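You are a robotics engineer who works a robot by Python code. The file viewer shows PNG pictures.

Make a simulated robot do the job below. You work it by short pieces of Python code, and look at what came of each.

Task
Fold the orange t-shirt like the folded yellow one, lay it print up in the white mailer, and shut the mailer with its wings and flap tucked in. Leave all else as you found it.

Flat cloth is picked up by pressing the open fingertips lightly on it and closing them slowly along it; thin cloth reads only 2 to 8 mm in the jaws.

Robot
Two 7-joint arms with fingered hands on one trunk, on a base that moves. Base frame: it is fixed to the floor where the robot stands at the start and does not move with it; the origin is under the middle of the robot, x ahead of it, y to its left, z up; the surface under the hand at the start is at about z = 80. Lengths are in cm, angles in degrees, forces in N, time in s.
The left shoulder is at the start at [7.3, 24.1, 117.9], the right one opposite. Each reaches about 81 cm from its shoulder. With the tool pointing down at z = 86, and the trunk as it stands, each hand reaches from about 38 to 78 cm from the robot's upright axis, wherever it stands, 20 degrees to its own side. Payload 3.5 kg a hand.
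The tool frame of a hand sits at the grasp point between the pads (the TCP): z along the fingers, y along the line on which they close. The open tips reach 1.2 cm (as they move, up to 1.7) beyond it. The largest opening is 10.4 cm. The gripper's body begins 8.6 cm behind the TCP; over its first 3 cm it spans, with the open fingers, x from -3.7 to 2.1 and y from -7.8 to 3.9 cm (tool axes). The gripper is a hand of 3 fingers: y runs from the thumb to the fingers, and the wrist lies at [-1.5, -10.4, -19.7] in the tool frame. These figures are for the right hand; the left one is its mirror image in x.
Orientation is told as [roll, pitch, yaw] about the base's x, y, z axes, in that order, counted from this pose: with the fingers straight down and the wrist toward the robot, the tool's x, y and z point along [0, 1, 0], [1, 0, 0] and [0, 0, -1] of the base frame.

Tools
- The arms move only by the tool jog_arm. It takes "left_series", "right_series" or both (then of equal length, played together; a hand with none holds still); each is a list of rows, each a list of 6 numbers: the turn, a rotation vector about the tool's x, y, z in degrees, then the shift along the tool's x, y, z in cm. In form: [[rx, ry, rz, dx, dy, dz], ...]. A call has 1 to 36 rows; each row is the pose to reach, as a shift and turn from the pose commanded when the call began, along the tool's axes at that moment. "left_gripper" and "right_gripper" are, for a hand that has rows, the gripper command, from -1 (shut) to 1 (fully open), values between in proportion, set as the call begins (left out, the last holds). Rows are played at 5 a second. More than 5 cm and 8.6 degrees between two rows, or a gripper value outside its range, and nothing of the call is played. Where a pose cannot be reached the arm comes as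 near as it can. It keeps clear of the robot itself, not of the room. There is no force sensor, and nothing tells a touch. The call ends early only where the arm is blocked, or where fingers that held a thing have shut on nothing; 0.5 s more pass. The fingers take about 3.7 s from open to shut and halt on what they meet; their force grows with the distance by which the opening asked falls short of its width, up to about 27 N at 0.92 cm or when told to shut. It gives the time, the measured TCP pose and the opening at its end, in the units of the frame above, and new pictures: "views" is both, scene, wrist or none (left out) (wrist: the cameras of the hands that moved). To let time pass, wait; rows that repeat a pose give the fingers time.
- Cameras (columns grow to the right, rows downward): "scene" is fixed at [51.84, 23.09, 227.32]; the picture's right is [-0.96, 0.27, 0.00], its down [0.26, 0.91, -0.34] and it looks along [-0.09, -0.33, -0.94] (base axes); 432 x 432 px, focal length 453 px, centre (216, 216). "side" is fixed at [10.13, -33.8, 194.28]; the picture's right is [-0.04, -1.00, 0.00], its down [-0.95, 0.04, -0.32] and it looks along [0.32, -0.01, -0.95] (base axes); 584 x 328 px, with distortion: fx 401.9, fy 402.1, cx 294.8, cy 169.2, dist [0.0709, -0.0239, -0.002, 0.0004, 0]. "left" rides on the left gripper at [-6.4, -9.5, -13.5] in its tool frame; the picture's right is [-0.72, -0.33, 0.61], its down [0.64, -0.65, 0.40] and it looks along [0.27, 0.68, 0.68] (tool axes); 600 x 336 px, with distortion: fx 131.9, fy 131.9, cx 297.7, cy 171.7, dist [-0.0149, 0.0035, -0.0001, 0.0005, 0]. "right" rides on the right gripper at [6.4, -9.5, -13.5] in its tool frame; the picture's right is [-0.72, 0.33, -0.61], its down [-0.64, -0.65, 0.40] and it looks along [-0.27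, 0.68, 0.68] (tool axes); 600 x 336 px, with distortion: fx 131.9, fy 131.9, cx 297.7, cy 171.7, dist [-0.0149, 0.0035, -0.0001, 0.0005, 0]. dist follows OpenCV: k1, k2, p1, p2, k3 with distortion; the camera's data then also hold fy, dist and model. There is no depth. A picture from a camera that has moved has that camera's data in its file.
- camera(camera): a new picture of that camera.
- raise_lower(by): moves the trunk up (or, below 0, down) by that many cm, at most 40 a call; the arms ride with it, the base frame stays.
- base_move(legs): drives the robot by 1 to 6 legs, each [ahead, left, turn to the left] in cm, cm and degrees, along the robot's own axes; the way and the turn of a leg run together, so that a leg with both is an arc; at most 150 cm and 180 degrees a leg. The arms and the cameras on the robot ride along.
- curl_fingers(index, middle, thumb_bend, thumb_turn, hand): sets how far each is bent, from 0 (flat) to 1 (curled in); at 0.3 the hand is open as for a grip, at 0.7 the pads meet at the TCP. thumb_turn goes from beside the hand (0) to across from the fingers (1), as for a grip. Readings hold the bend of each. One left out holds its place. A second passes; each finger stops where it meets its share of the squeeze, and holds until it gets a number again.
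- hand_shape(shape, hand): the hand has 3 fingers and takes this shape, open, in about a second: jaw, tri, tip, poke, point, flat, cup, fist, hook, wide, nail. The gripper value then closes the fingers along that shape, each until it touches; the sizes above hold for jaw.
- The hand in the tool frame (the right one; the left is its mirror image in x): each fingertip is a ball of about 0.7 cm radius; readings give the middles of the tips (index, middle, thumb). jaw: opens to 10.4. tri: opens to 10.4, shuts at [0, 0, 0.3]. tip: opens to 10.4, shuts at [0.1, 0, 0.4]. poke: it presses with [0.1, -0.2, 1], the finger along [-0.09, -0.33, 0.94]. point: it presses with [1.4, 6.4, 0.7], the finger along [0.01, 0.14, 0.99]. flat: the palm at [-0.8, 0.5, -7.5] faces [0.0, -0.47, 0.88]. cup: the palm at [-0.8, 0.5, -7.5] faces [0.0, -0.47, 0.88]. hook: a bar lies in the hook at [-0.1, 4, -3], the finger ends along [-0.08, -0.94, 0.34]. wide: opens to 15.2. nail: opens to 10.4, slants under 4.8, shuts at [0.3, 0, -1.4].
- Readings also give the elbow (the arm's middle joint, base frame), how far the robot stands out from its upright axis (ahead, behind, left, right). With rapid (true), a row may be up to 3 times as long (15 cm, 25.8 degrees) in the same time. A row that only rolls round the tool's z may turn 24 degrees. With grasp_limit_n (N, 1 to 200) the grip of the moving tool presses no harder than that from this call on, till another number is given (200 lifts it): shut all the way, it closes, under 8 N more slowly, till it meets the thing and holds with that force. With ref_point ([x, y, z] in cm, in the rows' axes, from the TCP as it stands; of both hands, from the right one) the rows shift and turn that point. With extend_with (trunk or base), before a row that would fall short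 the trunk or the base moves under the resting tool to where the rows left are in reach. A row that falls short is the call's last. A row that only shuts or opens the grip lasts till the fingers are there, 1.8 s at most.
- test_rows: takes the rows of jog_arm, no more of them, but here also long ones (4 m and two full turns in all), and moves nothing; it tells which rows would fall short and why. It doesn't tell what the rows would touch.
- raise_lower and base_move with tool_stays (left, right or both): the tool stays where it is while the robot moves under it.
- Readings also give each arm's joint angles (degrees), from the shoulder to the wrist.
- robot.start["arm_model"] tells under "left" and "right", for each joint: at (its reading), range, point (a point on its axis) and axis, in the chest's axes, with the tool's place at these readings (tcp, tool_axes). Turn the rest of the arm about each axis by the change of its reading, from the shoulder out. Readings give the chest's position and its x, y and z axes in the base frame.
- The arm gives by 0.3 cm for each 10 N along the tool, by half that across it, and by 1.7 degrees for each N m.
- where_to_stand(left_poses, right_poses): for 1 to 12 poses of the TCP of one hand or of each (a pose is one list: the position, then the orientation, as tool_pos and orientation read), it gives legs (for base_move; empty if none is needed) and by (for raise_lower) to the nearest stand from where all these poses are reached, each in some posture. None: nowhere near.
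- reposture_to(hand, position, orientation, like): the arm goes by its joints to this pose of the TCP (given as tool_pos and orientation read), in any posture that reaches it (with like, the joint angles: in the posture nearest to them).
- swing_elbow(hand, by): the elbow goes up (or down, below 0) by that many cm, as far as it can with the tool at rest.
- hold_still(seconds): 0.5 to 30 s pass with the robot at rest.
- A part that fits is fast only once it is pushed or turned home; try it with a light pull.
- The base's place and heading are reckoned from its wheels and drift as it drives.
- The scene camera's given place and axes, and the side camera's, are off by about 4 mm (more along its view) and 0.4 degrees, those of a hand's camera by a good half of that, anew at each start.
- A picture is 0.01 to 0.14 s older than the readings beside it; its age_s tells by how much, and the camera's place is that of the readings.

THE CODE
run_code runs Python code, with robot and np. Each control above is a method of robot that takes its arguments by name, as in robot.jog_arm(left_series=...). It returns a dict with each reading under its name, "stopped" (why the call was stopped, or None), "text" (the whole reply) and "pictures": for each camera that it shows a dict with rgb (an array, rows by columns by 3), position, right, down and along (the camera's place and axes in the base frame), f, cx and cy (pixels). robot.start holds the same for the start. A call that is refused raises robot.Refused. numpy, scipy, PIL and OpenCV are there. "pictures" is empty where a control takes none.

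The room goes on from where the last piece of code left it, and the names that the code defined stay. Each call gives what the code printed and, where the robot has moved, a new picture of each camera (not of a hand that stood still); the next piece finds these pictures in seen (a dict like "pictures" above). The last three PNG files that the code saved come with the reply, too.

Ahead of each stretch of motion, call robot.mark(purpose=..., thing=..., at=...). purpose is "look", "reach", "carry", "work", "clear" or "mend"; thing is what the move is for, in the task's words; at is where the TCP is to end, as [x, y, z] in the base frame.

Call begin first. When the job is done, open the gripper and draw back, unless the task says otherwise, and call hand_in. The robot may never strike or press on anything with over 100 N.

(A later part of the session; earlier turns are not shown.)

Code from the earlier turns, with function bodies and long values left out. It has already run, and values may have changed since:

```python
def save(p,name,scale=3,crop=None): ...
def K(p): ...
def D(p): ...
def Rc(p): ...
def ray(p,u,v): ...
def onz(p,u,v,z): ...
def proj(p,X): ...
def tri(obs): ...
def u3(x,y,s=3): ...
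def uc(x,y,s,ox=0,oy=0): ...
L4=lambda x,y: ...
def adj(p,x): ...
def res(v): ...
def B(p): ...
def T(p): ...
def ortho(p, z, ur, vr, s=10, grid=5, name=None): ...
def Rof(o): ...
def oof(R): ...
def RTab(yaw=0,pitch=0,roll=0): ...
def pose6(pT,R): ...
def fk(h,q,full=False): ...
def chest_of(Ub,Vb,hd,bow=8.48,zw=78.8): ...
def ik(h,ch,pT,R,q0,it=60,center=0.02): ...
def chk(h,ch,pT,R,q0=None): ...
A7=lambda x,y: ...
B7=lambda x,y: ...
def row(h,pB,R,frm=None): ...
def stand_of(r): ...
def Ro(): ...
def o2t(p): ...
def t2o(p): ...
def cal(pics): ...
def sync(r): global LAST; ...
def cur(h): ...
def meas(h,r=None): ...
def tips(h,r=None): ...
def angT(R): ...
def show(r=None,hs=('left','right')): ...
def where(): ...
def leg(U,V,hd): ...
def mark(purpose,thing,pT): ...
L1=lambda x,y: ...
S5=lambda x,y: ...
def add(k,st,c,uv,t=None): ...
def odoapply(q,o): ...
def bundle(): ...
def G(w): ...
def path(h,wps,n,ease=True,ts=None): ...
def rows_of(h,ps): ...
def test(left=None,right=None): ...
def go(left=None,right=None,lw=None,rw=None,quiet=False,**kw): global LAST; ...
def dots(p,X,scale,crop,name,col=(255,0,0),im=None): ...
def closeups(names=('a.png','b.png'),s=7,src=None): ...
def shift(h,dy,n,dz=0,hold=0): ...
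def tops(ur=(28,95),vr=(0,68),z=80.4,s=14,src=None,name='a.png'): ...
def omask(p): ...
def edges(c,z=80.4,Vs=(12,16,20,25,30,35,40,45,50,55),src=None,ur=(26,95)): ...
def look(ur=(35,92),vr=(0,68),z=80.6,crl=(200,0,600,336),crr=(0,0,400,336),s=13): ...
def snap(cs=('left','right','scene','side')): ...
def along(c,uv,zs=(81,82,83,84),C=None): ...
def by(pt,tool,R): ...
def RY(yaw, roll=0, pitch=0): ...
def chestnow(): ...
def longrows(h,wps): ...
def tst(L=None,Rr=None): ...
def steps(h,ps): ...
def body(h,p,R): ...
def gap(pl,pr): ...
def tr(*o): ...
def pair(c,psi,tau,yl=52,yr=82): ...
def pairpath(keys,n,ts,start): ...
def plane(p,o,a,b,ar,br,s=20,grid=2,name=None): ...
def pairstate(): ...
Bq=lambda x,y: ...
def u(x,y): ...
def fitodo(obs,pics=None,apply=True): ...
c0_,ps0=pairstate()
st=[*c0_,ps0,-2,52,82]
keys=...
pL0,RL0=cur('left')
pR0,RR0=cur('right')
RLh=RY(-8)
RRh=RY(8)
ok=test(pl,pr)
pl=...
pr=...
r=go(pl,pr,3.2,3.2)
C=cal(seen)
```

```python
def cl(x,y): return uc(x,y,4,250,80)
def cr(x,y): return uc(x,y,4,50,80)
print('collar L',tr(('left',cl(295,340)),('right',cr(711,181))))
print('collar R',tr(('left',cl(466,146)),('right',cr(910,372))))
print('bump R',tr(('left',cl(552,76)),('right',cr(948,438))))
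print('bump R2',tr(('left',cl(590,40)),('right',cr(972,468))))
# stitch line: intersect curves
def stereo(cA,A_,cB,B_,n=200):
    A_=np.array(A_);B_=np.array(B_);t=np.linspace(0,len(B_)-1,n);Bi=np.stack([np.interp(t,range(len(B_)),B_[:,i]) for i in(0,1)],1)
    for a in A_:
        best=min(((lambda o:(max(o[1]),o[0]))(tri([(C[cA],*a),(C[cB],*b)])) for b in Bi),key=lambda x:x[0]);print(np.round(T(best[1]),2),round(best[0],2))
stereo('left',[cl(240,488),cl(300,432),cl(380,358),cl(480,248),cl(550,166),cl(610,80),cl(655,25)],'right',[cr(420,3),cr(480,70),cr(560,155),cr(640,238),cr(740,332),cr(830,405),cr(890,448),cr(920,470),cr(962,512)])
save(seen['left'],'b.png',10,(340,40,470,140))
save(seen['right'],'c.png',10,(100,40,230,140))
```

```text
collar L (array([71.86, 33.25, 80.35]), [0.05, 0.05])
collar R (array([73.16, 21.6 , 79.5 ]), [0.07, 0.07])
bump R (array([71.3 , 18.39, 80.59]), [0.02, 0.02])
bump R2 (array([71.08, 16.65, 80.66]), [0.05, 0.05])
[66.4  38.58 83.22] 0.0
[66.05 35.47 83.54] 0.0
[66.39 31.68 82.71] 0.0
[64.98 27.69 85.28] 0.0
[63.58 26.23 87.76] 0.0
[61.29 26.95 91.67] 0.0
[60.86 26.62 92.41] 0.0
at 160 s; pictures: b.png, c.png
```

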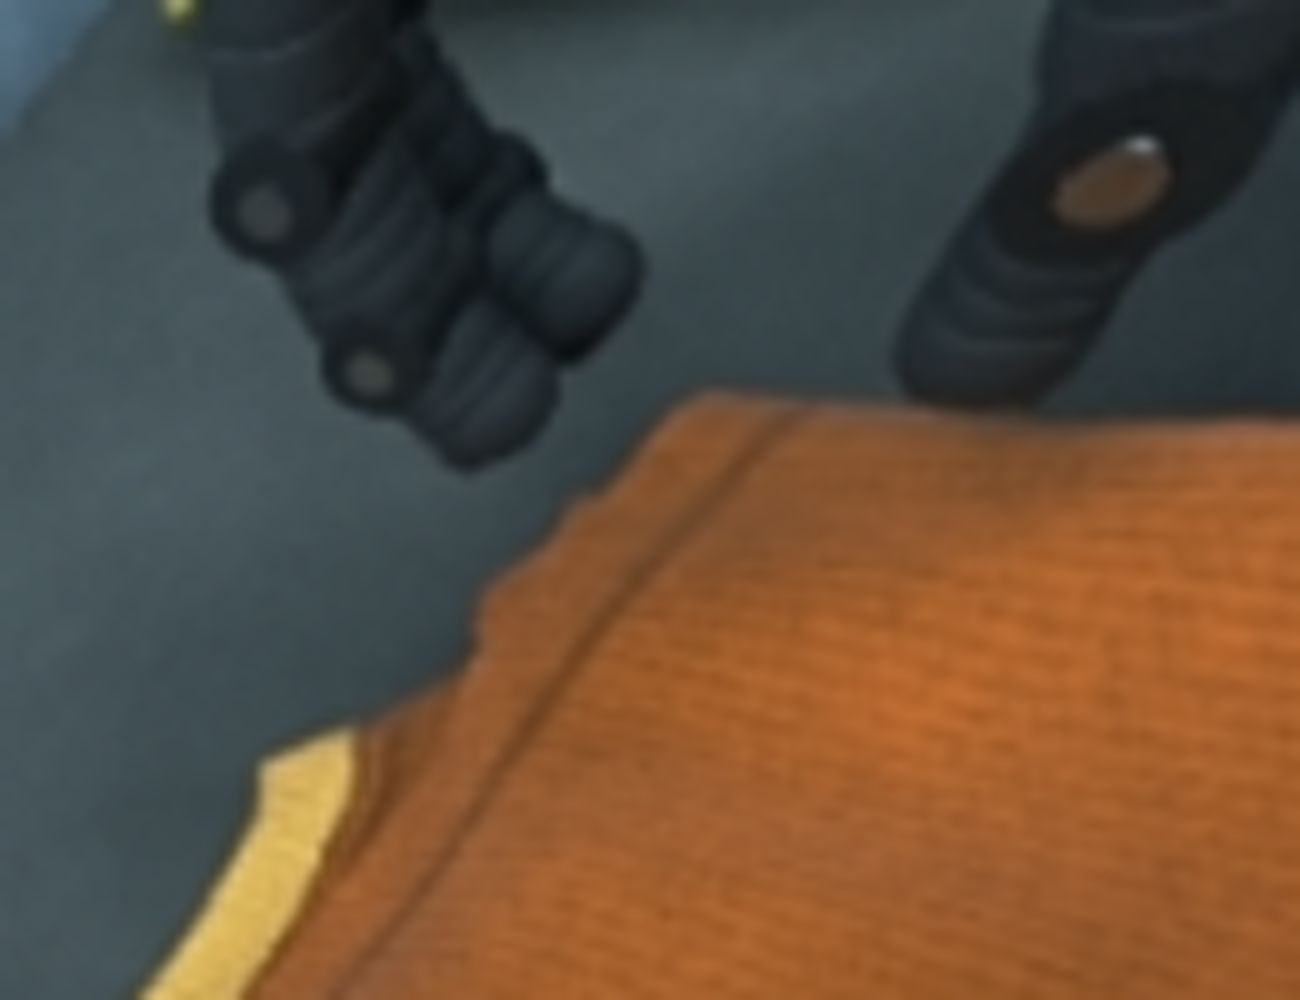

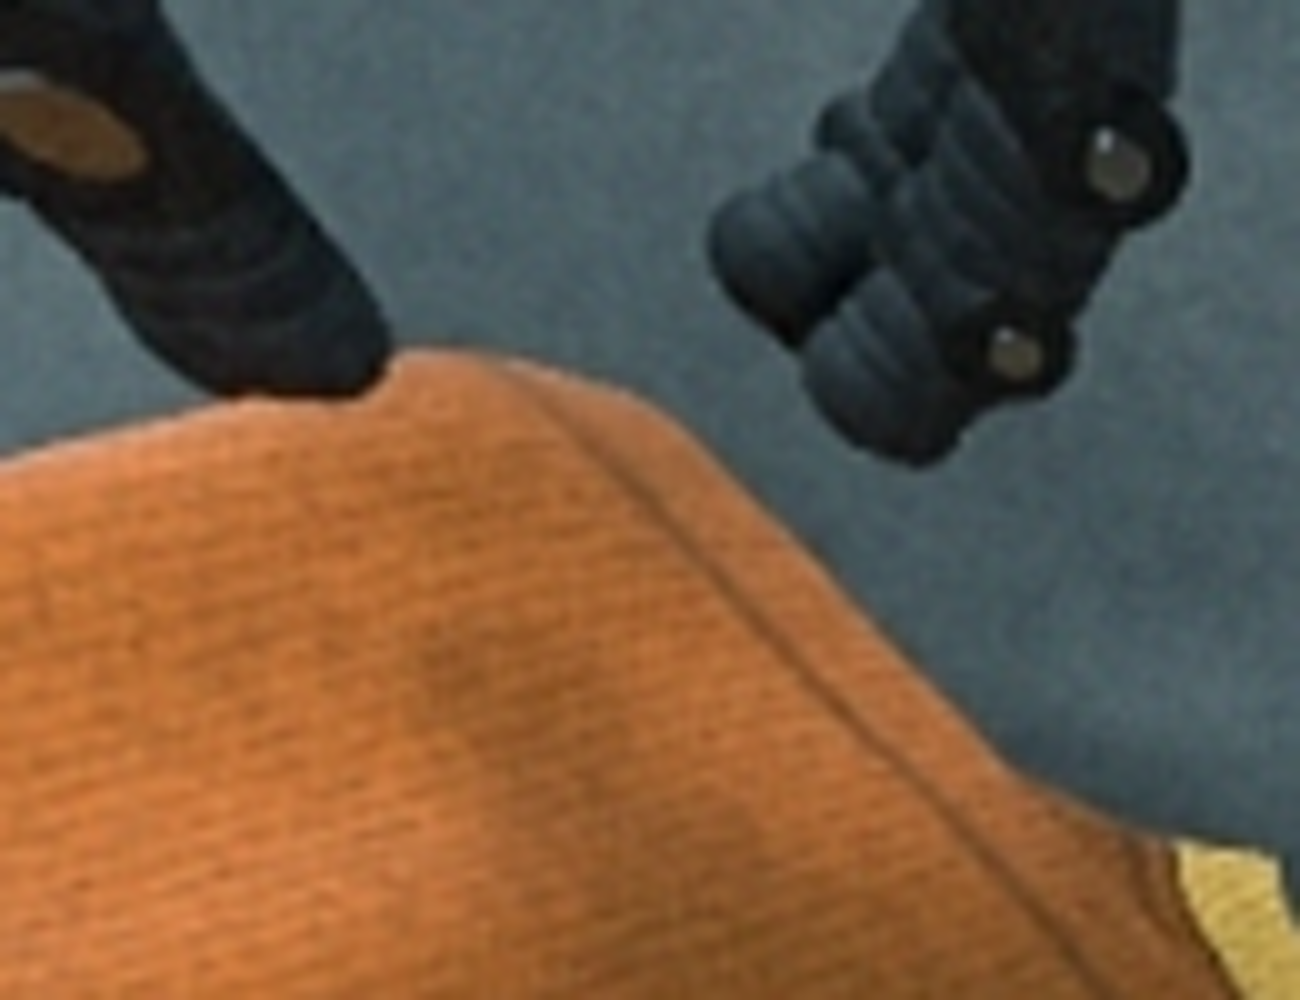

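```python
RLh=RY(-8,0,2);RRh=RY(8,0,2)
pl=path('left',[([66.3,38.7,82.0],RLh)],5)
pr=path('right',[([67.6,17.9,81.9],RRh)],5)
mark('reach','hem of the orange t-shirt',[67,28.3,81.9])
r=go(pl,pr)
seen=snap(); C=cal(seen)
save(seen['left'],'b.png',6,(260,20,520,240))
save(seen['right'],'c.png',6,(80,20,340,240))
```

```text
t 161.8 stopped None chest z 120.25
left at [66.26 38.71 81.88] rpy [-0.2  2.  -8.1] lag [-0.04  0.01 -0.12] w 2.91 bend [0.58, 0.57, 0.59, 1.0] elbow [ 33.  55. 104.] q [ 63.  13. -58.  58.  33. -58.  31.]
    tips tool [[-0.62, 2.25, 0.42], [1.05, 2.37, 0.4], [-0.03, -2.42, 0.34]] table [[68.39, 37.78, 81.38], [68.74, 39.42, 81.39], [63.85, 39.02, 81.62]]
right at [67.61 17.88 81.9 ] rpy [0.1 2.2 8.1] lag [ 0.01 -0.02  0.  ] w 3.0 bend [0.62, 0.59, 0.59, 1.0] elbow [ 36.  -1. 108.] q [ 74.  13. -82.  52.  46. -51.  44.]
    tips tool [[0.64, 1.86, 0.3], [-1.15, 2.16, 0.34], [0.04, -1.88, 0.21]] table [[69.35, 18.77, 81.53], [69.9, 17.04, 81.48], [65.74, 17.65, 81.76]]
at 162 s; pictures: scene, right, left, side, b.png, c.png
```

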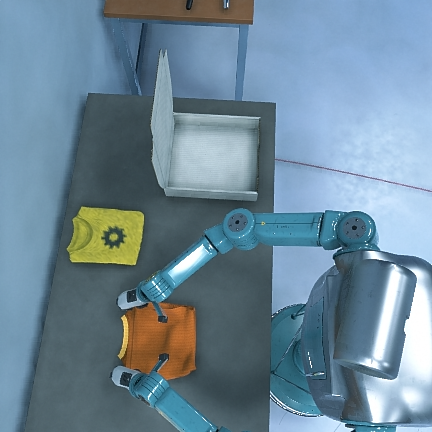

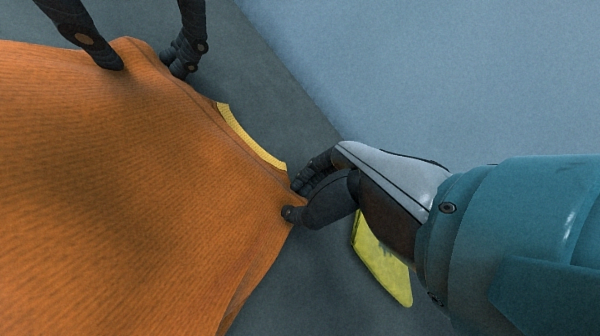

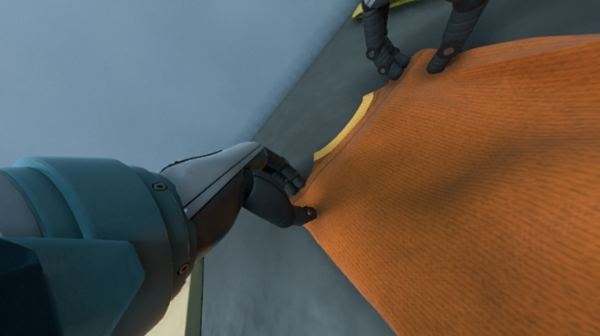

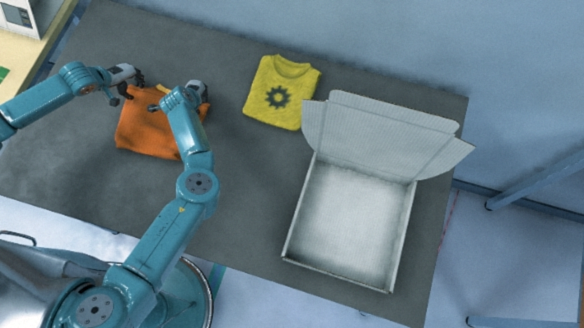

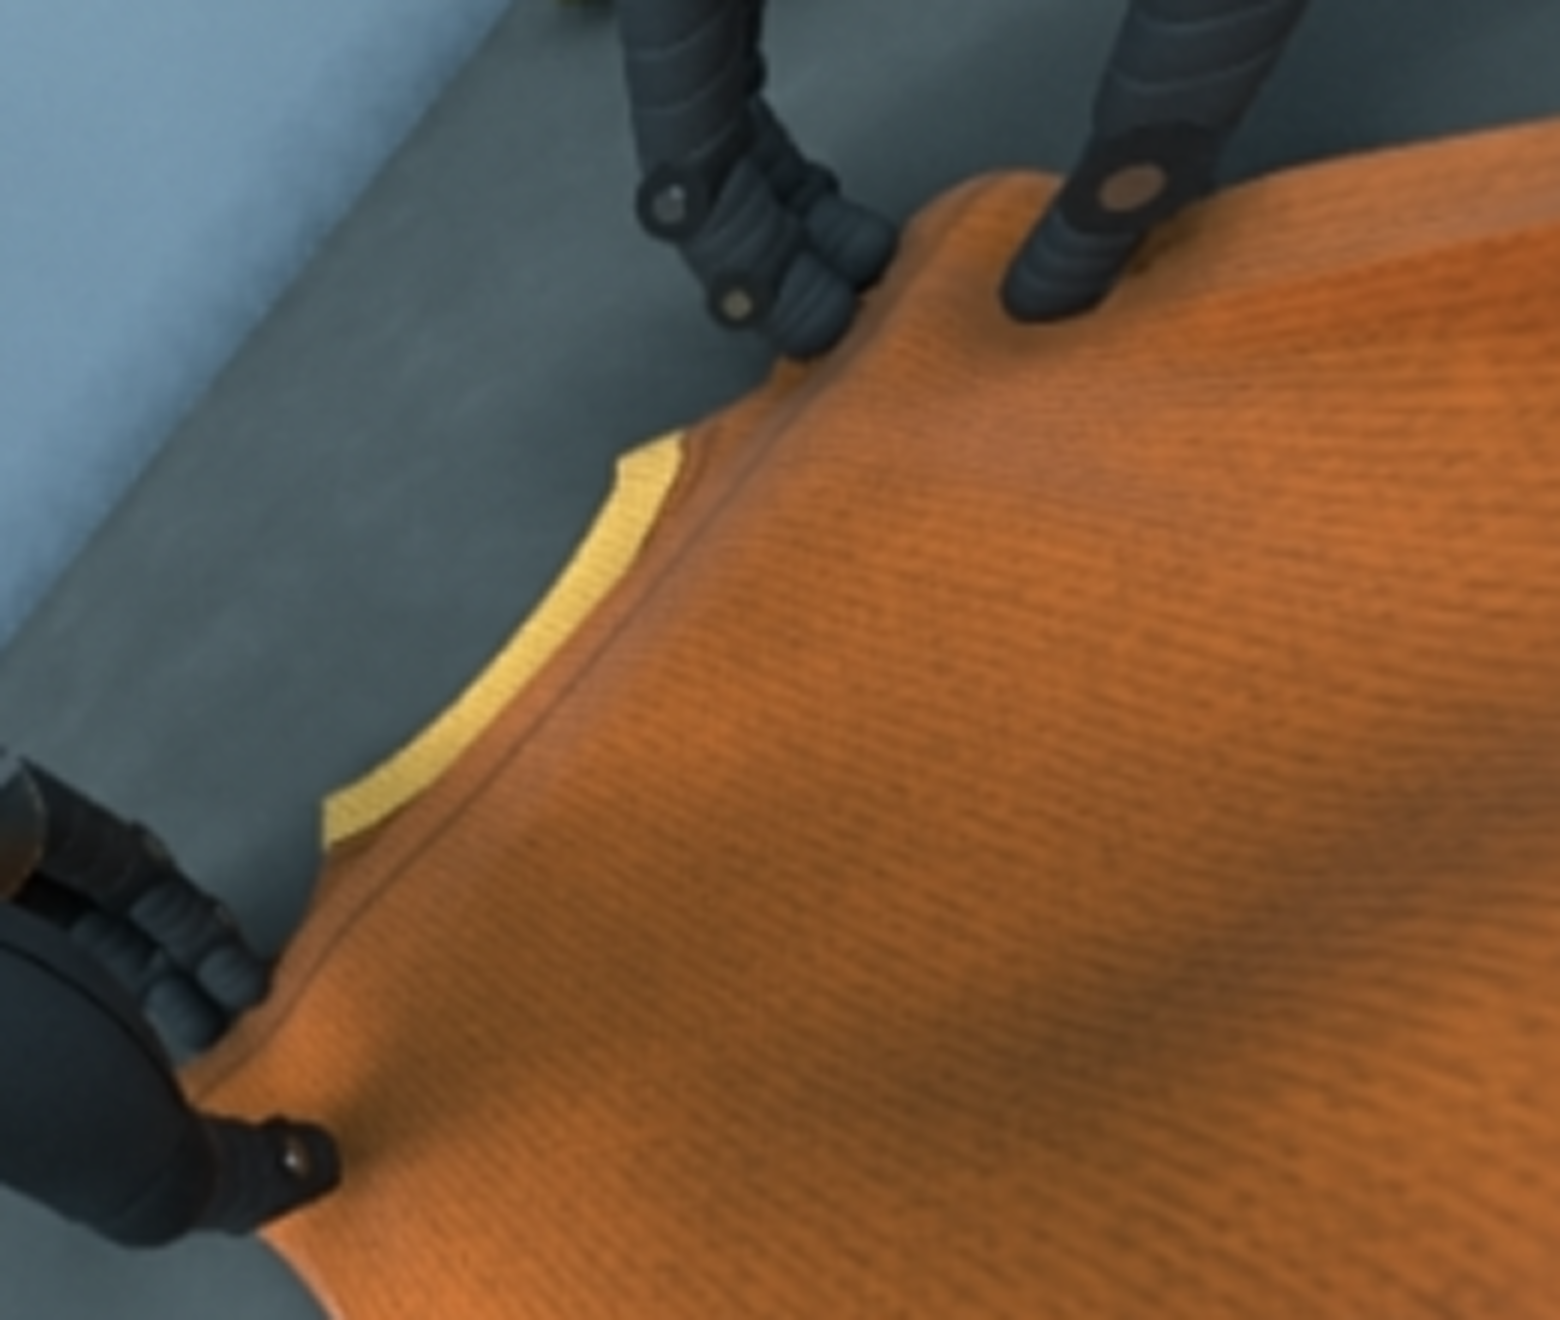

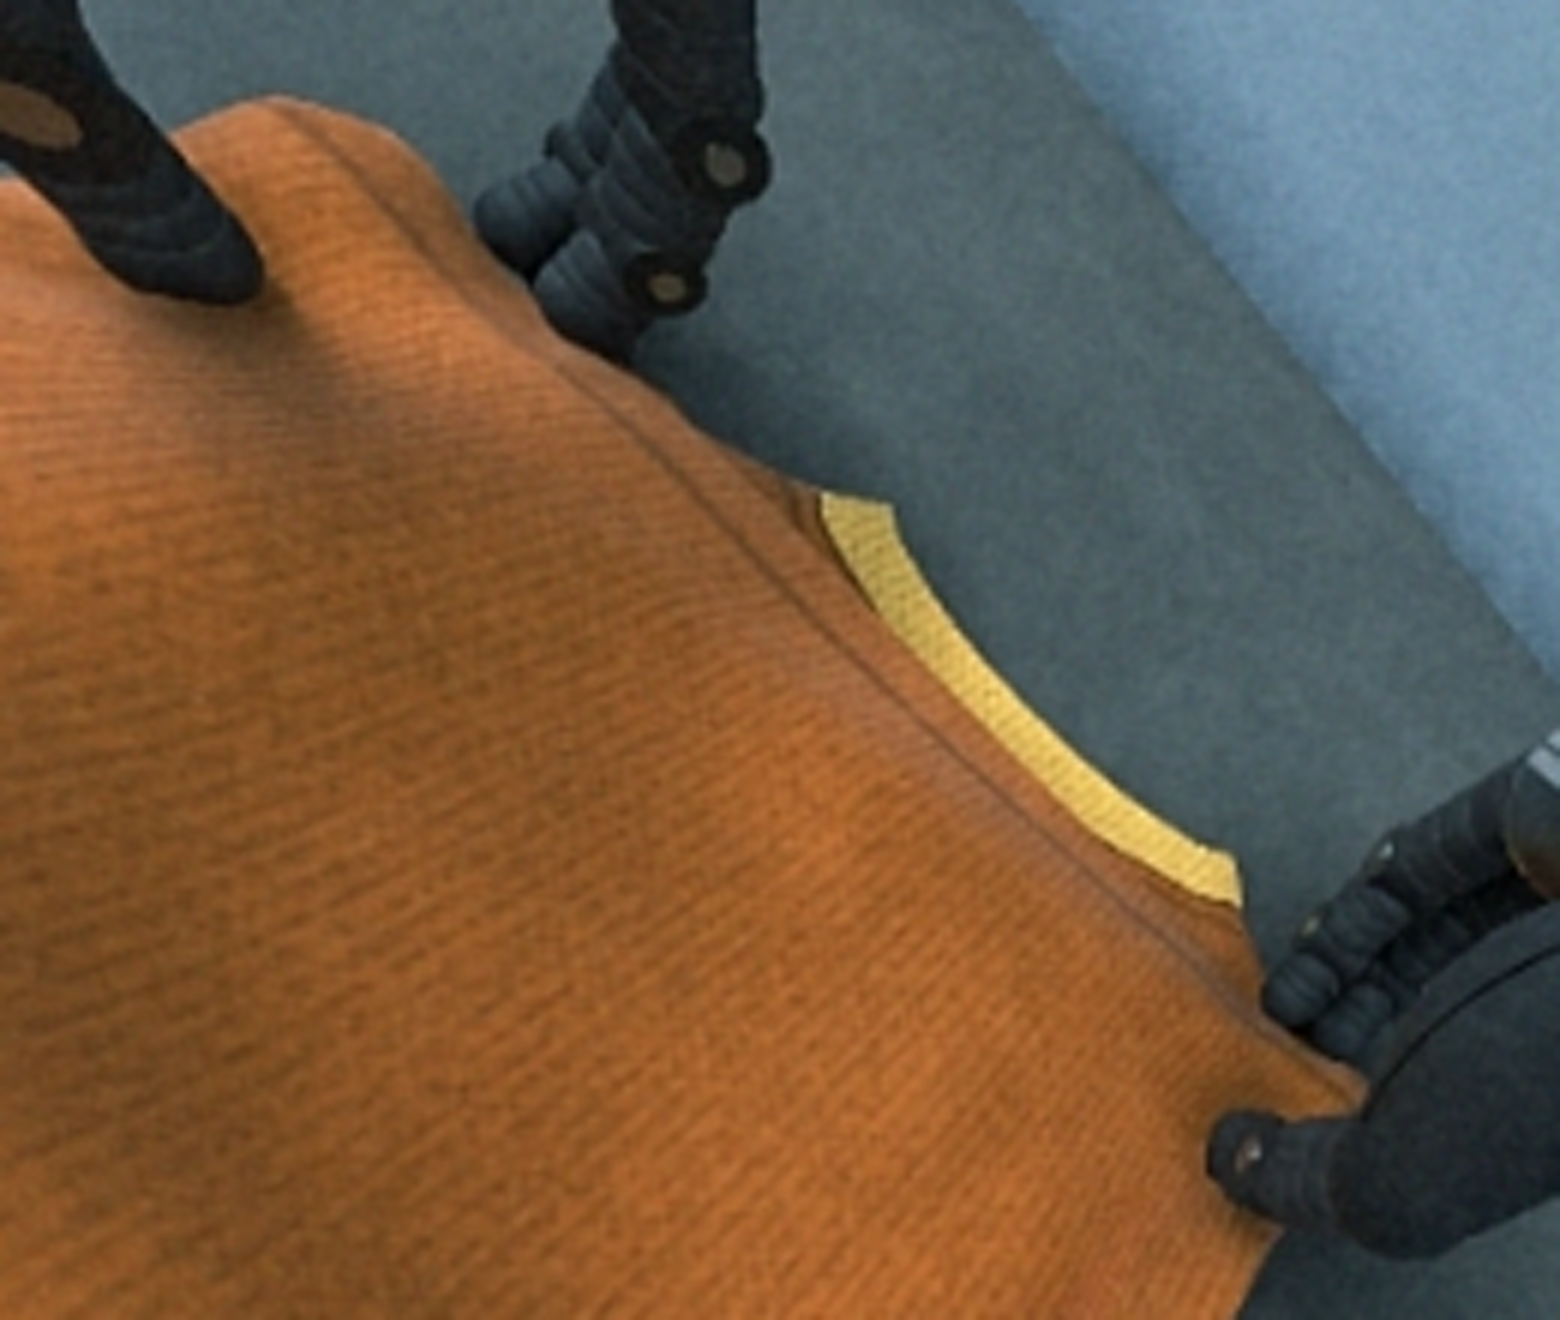

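```python
pl=path('left',[([66.9,38.6,82.0],RLh)],7,ease=False)
pr=path('right',[([68.2,18.0,81.9],RRh)],7,ease=False)
mark('work','hem of the orange t-shirt',[64,28.3,90])
r=go(pl,pr,0,0)
pl=path('left',[([66.2,38.4,85.5],RY(-8,0,0)),([63.5,38.0,90],RY(-8,0,0))],6)
pr=path('right',[([67.5,18.0,85.5],RY(8,0,0)),([64.6,18.0,90],RY(8,0,0))],6)
r=go(pl,pr)
seen=snap(); C=cal(seen)
tops(ur=(36,84),vr=(4,48),z=81,s=16,name='a.png')
save(seen['left'],'b.png',4,(230,0,600,300))
save(seen['right'],'c.png',4,(0,0,370,300))
```

```text
t 165.5 stopped None chest z 120.24
left at [66.9  38.57 81.95] rpy [-0.2  1.9 -8.1] lag [-0.   -0.03 -0.05] w 0.0 bend [0.7, 0.72, 0.68, 1.0] elbow [ 33.  55. 105.] q [ 64.  12. -58.  55.  34. -57.  30.]
    tips tool [[-0.68, 0.15, 0.31], [1.14, -0.18, 0.29], [-0.04, -1.29, 0.36]] table [[66.94, 37.87, 81.64], [66.87, 39.72, 81.66], [65.6, 38.71, 81.63]]
right at [68.21 18.03 81.86] rpy [0.2 2.2 8.1] lag [ 0.01  0.03 -0.04] w 0.24 bend [0.69, 0.71, 0.69, 1.0] elbow [ 36.  -0. 109.] q [ 74.  11. -81.  49.  47. -50.  42.]
    tips tool [[0.49, 0.83, 0.41], [-0.99, 0.53, 0.32], [0.06, -0.45, 0.2]] table [[68.94, 18.63, 81.42], [68.86, 17.12, 81.52], [67.75, 18.03, 81.68]]
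t 167.8 stopped None chest z 120.23
left at [63.51 37.85 89.85] rpy [-0.1  0.  -8.1] lag [ 0.01 -0.15 -0.15] w 0.0 bend [0.71, 0.72, 0.68, 1.0] elbow [ 32.  59. 106.] q [ 65.  20. -58.  80.  33. -72.  39.]
    tips tool [[-0.63, 0.08, 0.39], [1.14, -0.18, 0.29], [-0.04, -1.29, 0.36]] table [[63.5, 37.21, 89.46], [63.49, 39.0, 89.56], [62.23, 37.99, 89.49]]
right at [64.69 17.98 89.89] rpy [-0.1 -0.1  8.1] lag [ 0.09 -0.02 -0.11] w 0.24 bend [0.69, 0.71, 0.7, 1.0] elbow [ 36.  -6. 111.] q [ 80.  22. -81.  77.  44. -64.  54.]
    tips tool [[0.49, 0.83, 0.41], [-0.99, 0.53, 0.32], [0.06, -0.45, 0.2]] table [[65.44, 18.58, 89.48], [65.35, 17.07, 89.57], [64.23, 17.97, 89.69]]
at 168 s; pictures: scene, right, left, side, a.png, b.png, c.png
```

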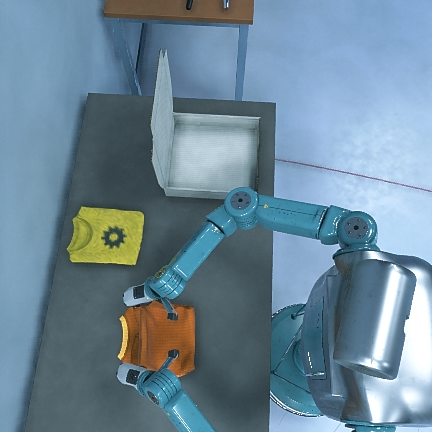

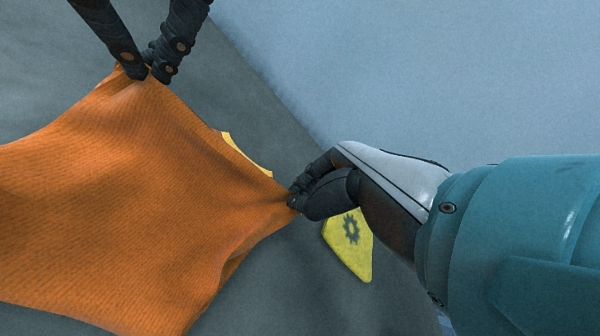

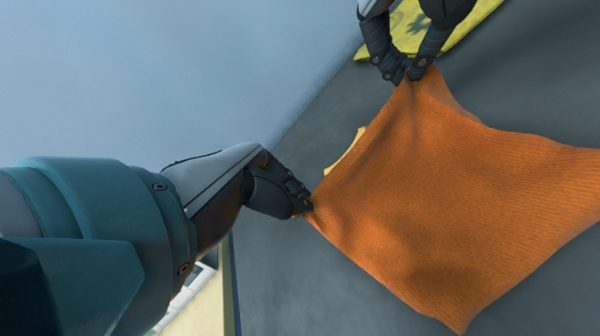

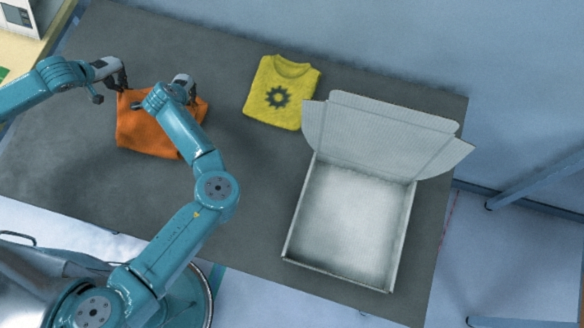

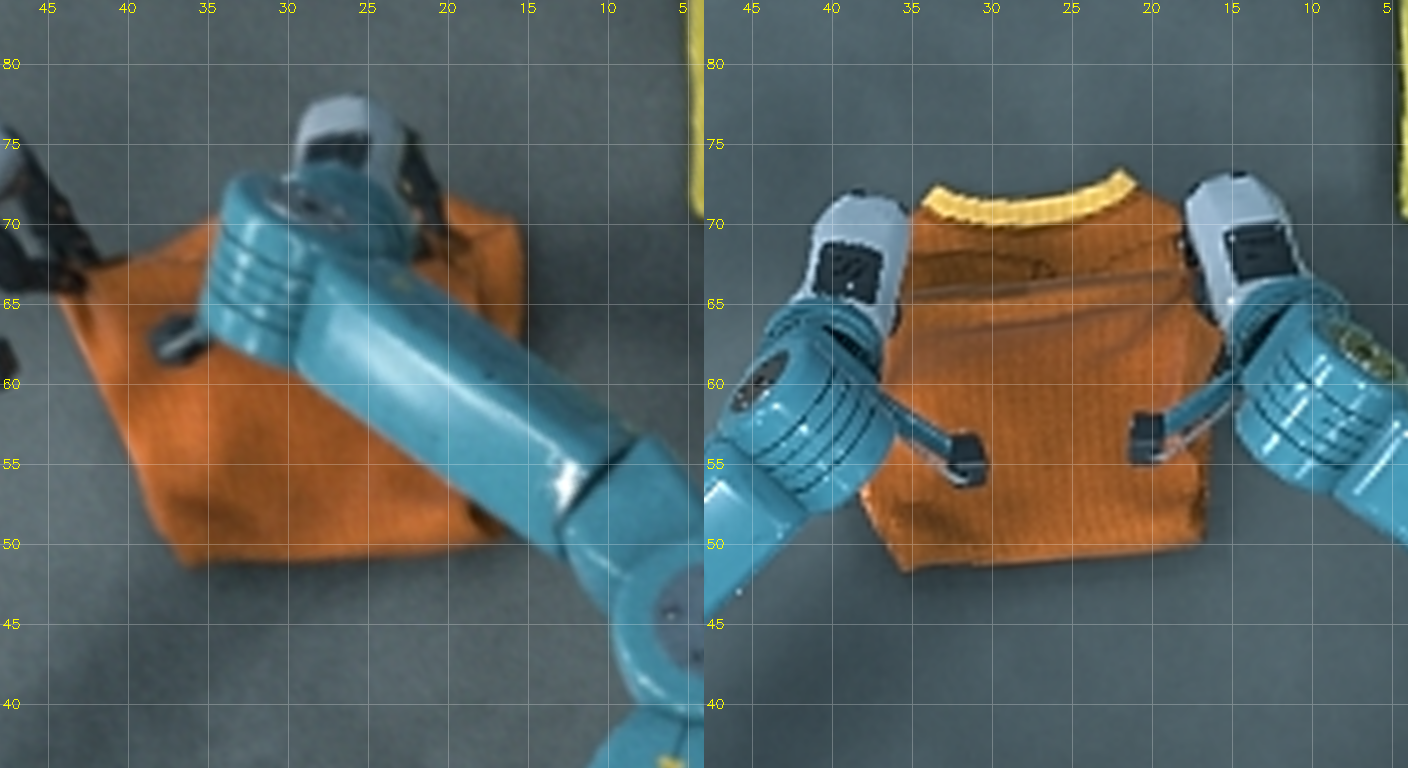

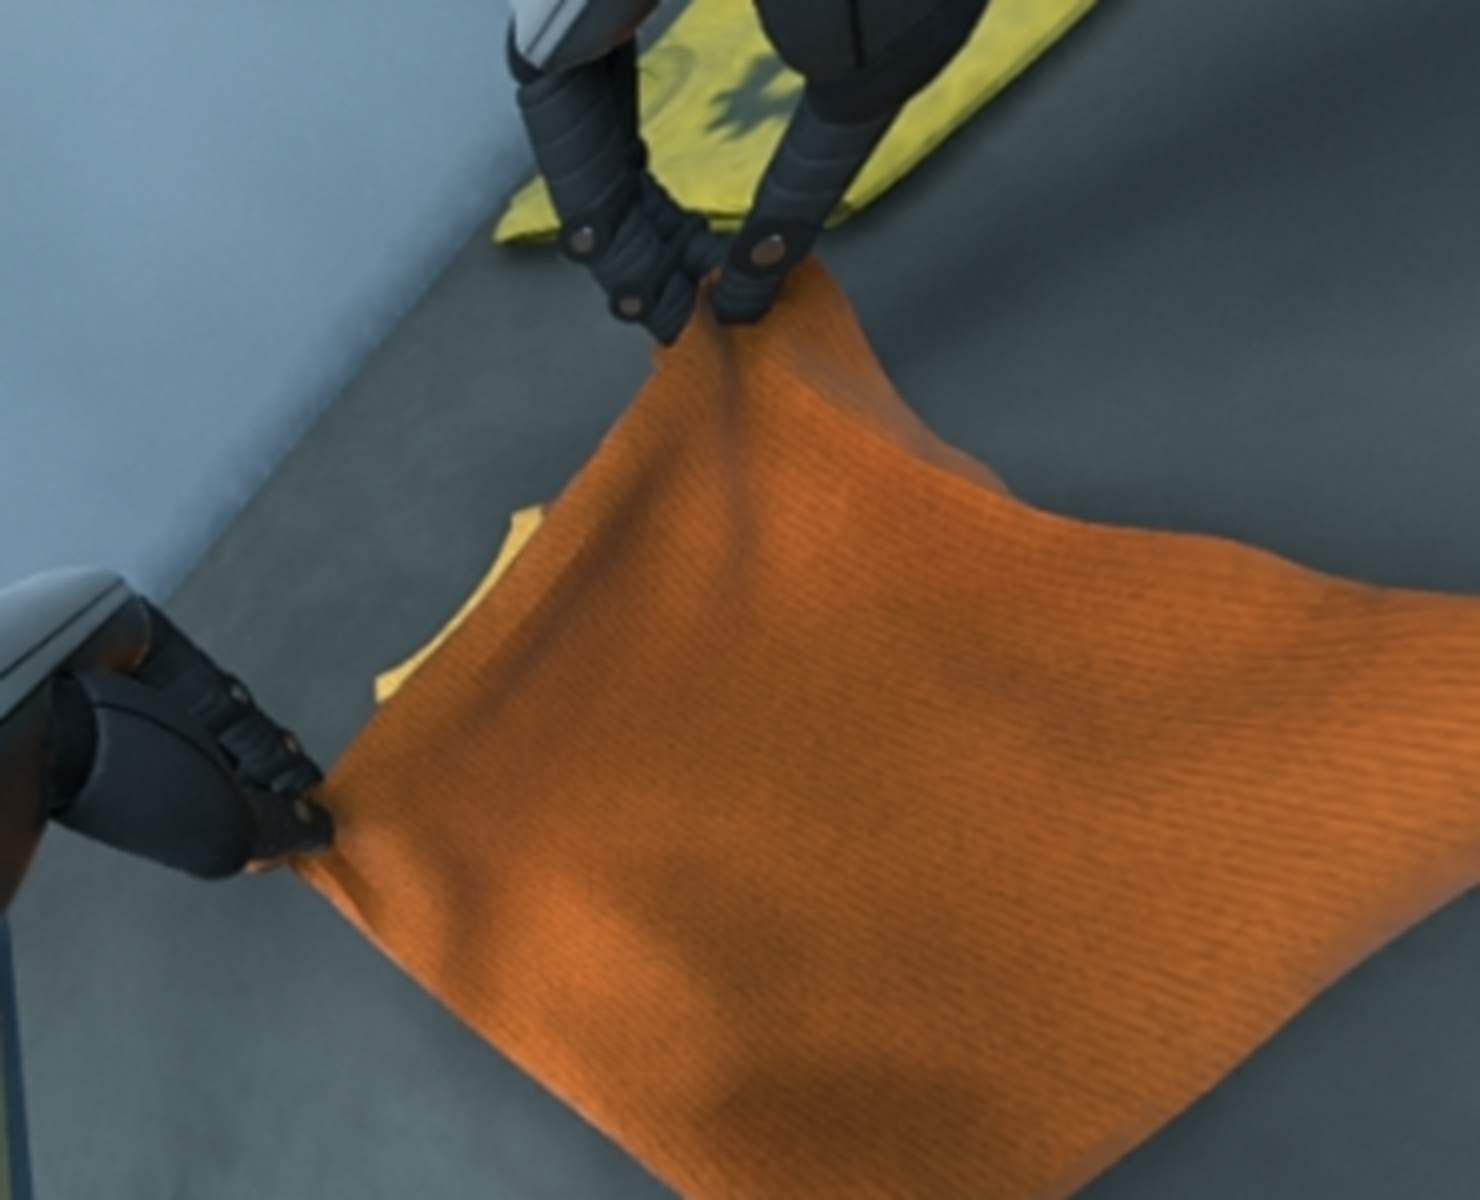

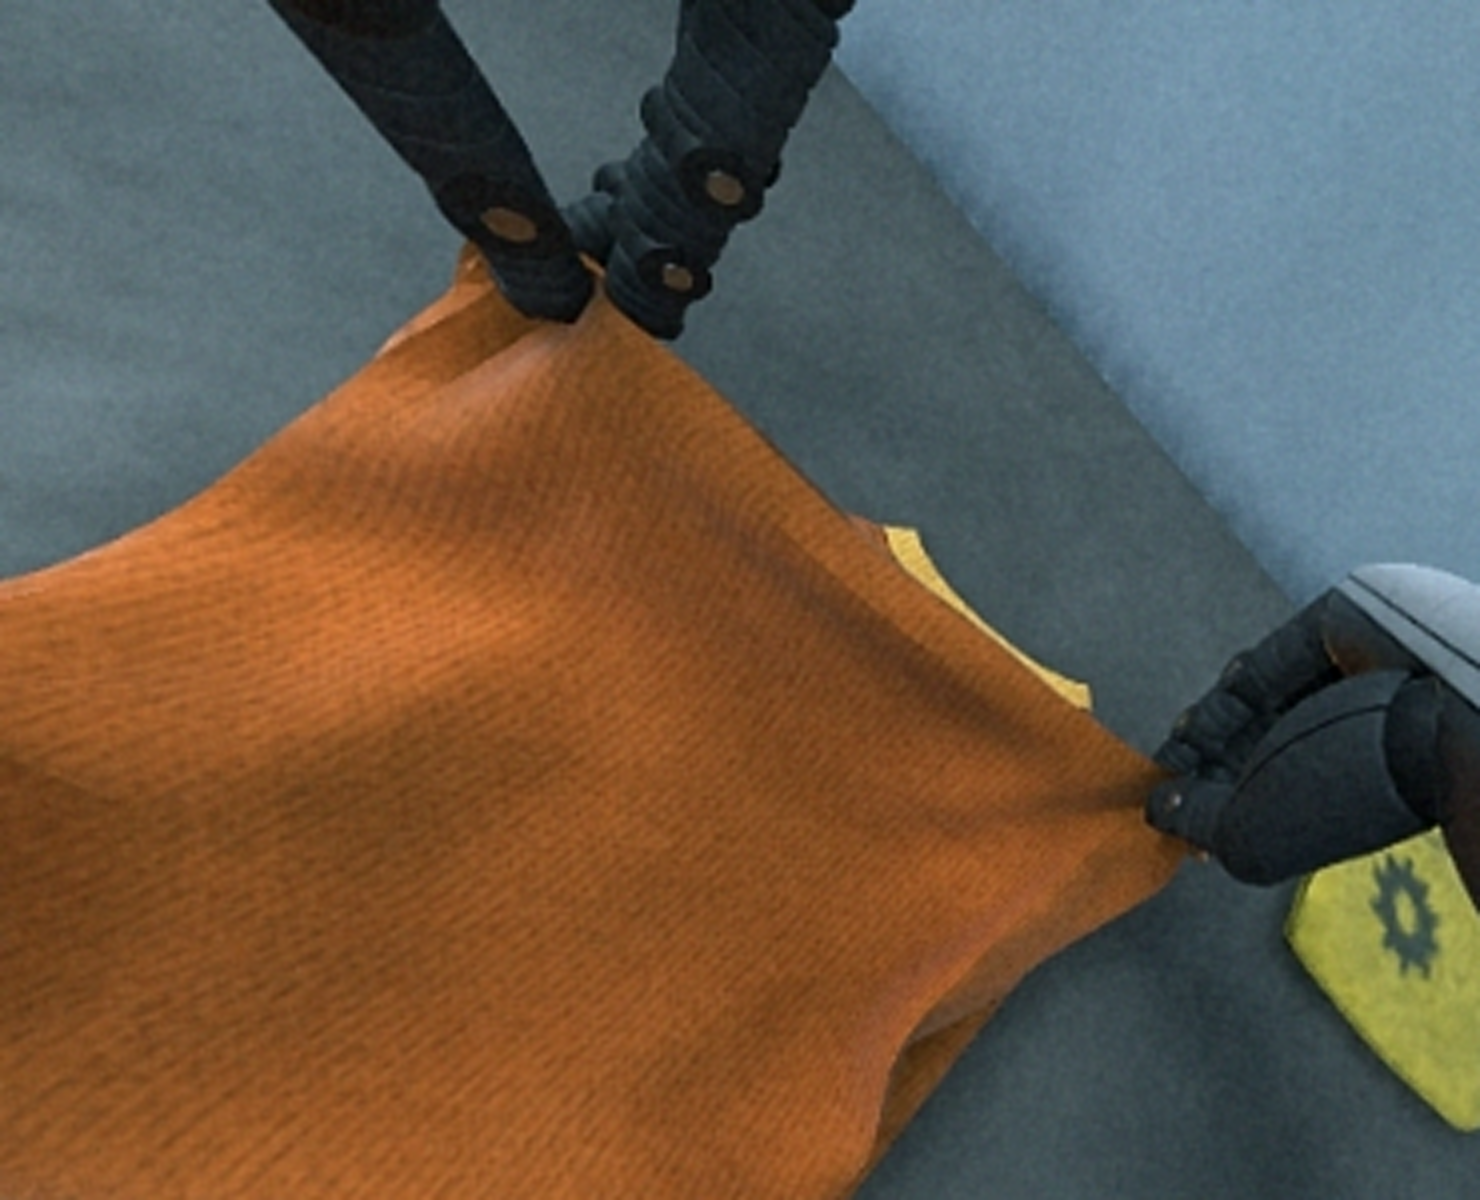

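```python
def arcs(pit_end=0,yl=-8,yr=8):
    L=[([57.5,37.3,95.5],RY(-8,0,0)),([49,36.7,97.8],RY(-8,0,0)),([40,36.1,95],RY(yl,0,pit_end*.6)),([33,35.7,89],RY(yl,0,pit_end)),([29.6,35.5,83.5],RY(yl,0,pit_end))]
    Rr=[(np.array(p)+[1.1,-20.0,0],RY(8+(yr-8)*k,0,pit_end*k2)) for (p,_),k,k2 in zip(L,[0,0,1,1,1],[0,0,.6,1,1])]
    return path('left',L,20),path('right',Rr,20)
for pe in (0,-10,10):
    pl,pr=arcs(pe); print(pe,steps('left',pl),gap(pl,pr).min()); test(pl,pr)
```

```text
0 (np.float64(2.72), np.float64(0.0)) 5.0
['left hand would fall short: row 15, 16, 17, 18, 19, 20 (row 15: joint 4 at its end (1 is at the shoulder); short by 2.1 cm and 0.0 degrees; the last pose is in reach with the trunk moved by 5.0 cm; with extend_with the robot looks for a place from which the rows are in reach)', 'right hand would fall short: row 14, 15, 16, 17, 18, 19, 20 (row 14: joint 4 at its end (1 is at the shoulder); short by 0.8 cm and 0.0 degrees; the last pose is in reach with the trunk moved by 5.0 cm; with extend_with the robot looks for a place from which the rows are in reach)']
-10 (np.float64(2.72), np.float64(2.19)) 5.0
['left hand would fall short: row 13, 14, 15, 16, 17, 18, 19, 20 (row 13: joint 4 at its end (1 is at the shoulder); short by 0.8 cm and 0.0 degrees; the last pose is in reach with the trunk moved by 10.0 cm; with extend_with the robot looks for a place from which the rows are in reach)', 'right hand would fall short: row 13, 14, 15, 16, 17, 18, 19, 20 (row 13: joint 4 at its end (1 is at the shoulder); short by 1.2 cm and 1.0 degrees; the last pose is in reach with the trunk moved by 5.0 cm; with extend_with the robot looks for a place from which the rows are in reach)']
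10 (np.float64(2.72), np.float64(2.19)) 5.0
['every row is in reach']
at 168 s; pictures: scene, side
```

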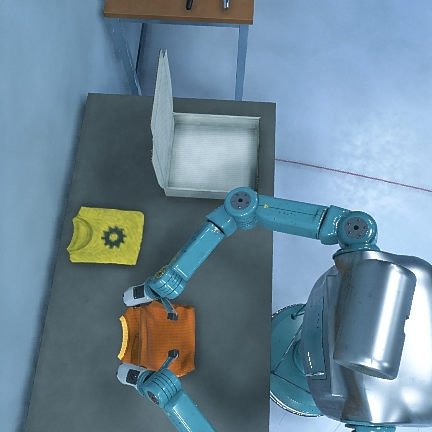

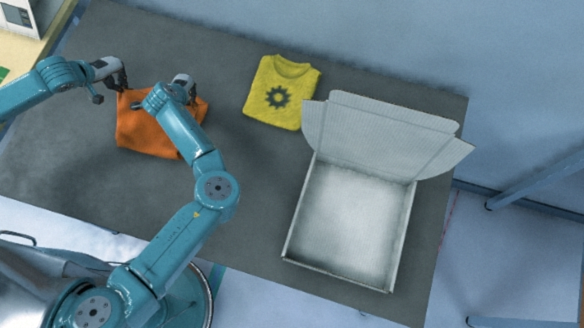

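```python
pl,pr=arcs(10)
mark('mend','hem of the orange t-shirt',[30.1,25.5,83.5])
r=go(pl,pr)
seen=snap(); C=cal(seen)
tops(ur=(22,78),vr=(4,48),z=81,s=16,name='a.png')
save(seen['left'],'b.png',2.5,None)
save(seen['right'],'c.png',2.5,None)
```

```text
t 172.4 stopped None chest z 120.23
left at [29.67 35.34 83.4 ] rpy [-1.6  9.9 -8.1] lag [ 0.07 -0.16 -0.1 ] w 0.0 bend [0.71, 0.72, 0.68, 1.0] elbow [ 23.  66. 100.] q [  46.   36.  -83.  140.   16. -100.   81.]
    tips tool [[-0.63, 0.08, 0.39], [1.14, -0.18, 0.29], [-0.04, -1.29, 0.36]] table [[29.59, 34.7, 83.02], [29.59, 36.49, 83.11], [28.34, 35.48, 83.27]]
right at [30.7  15.46 83.41] rpy [ 1.1 10.1  8.1] lag [ 0.   -0.04 -0.09] w 0.24 bend [0.69, 0.71, 0.7, 1.0] elbow [ 28. -15. 105.] q [ 61.  41. -97. 142.  22. -94.  94.]
    tips tool [[0.49, 0.83, 0.41], [-0.99, 0.53, 0.32], [0.06, -0.45, 0.2]] table [[31.37, 16.05, 82.87], [31.3, 14.55, 82.98], [30.22, 15.45, 83.29]]
at 172 s; pictures: scene, right, left, side, a.png, b.png, c.png
```

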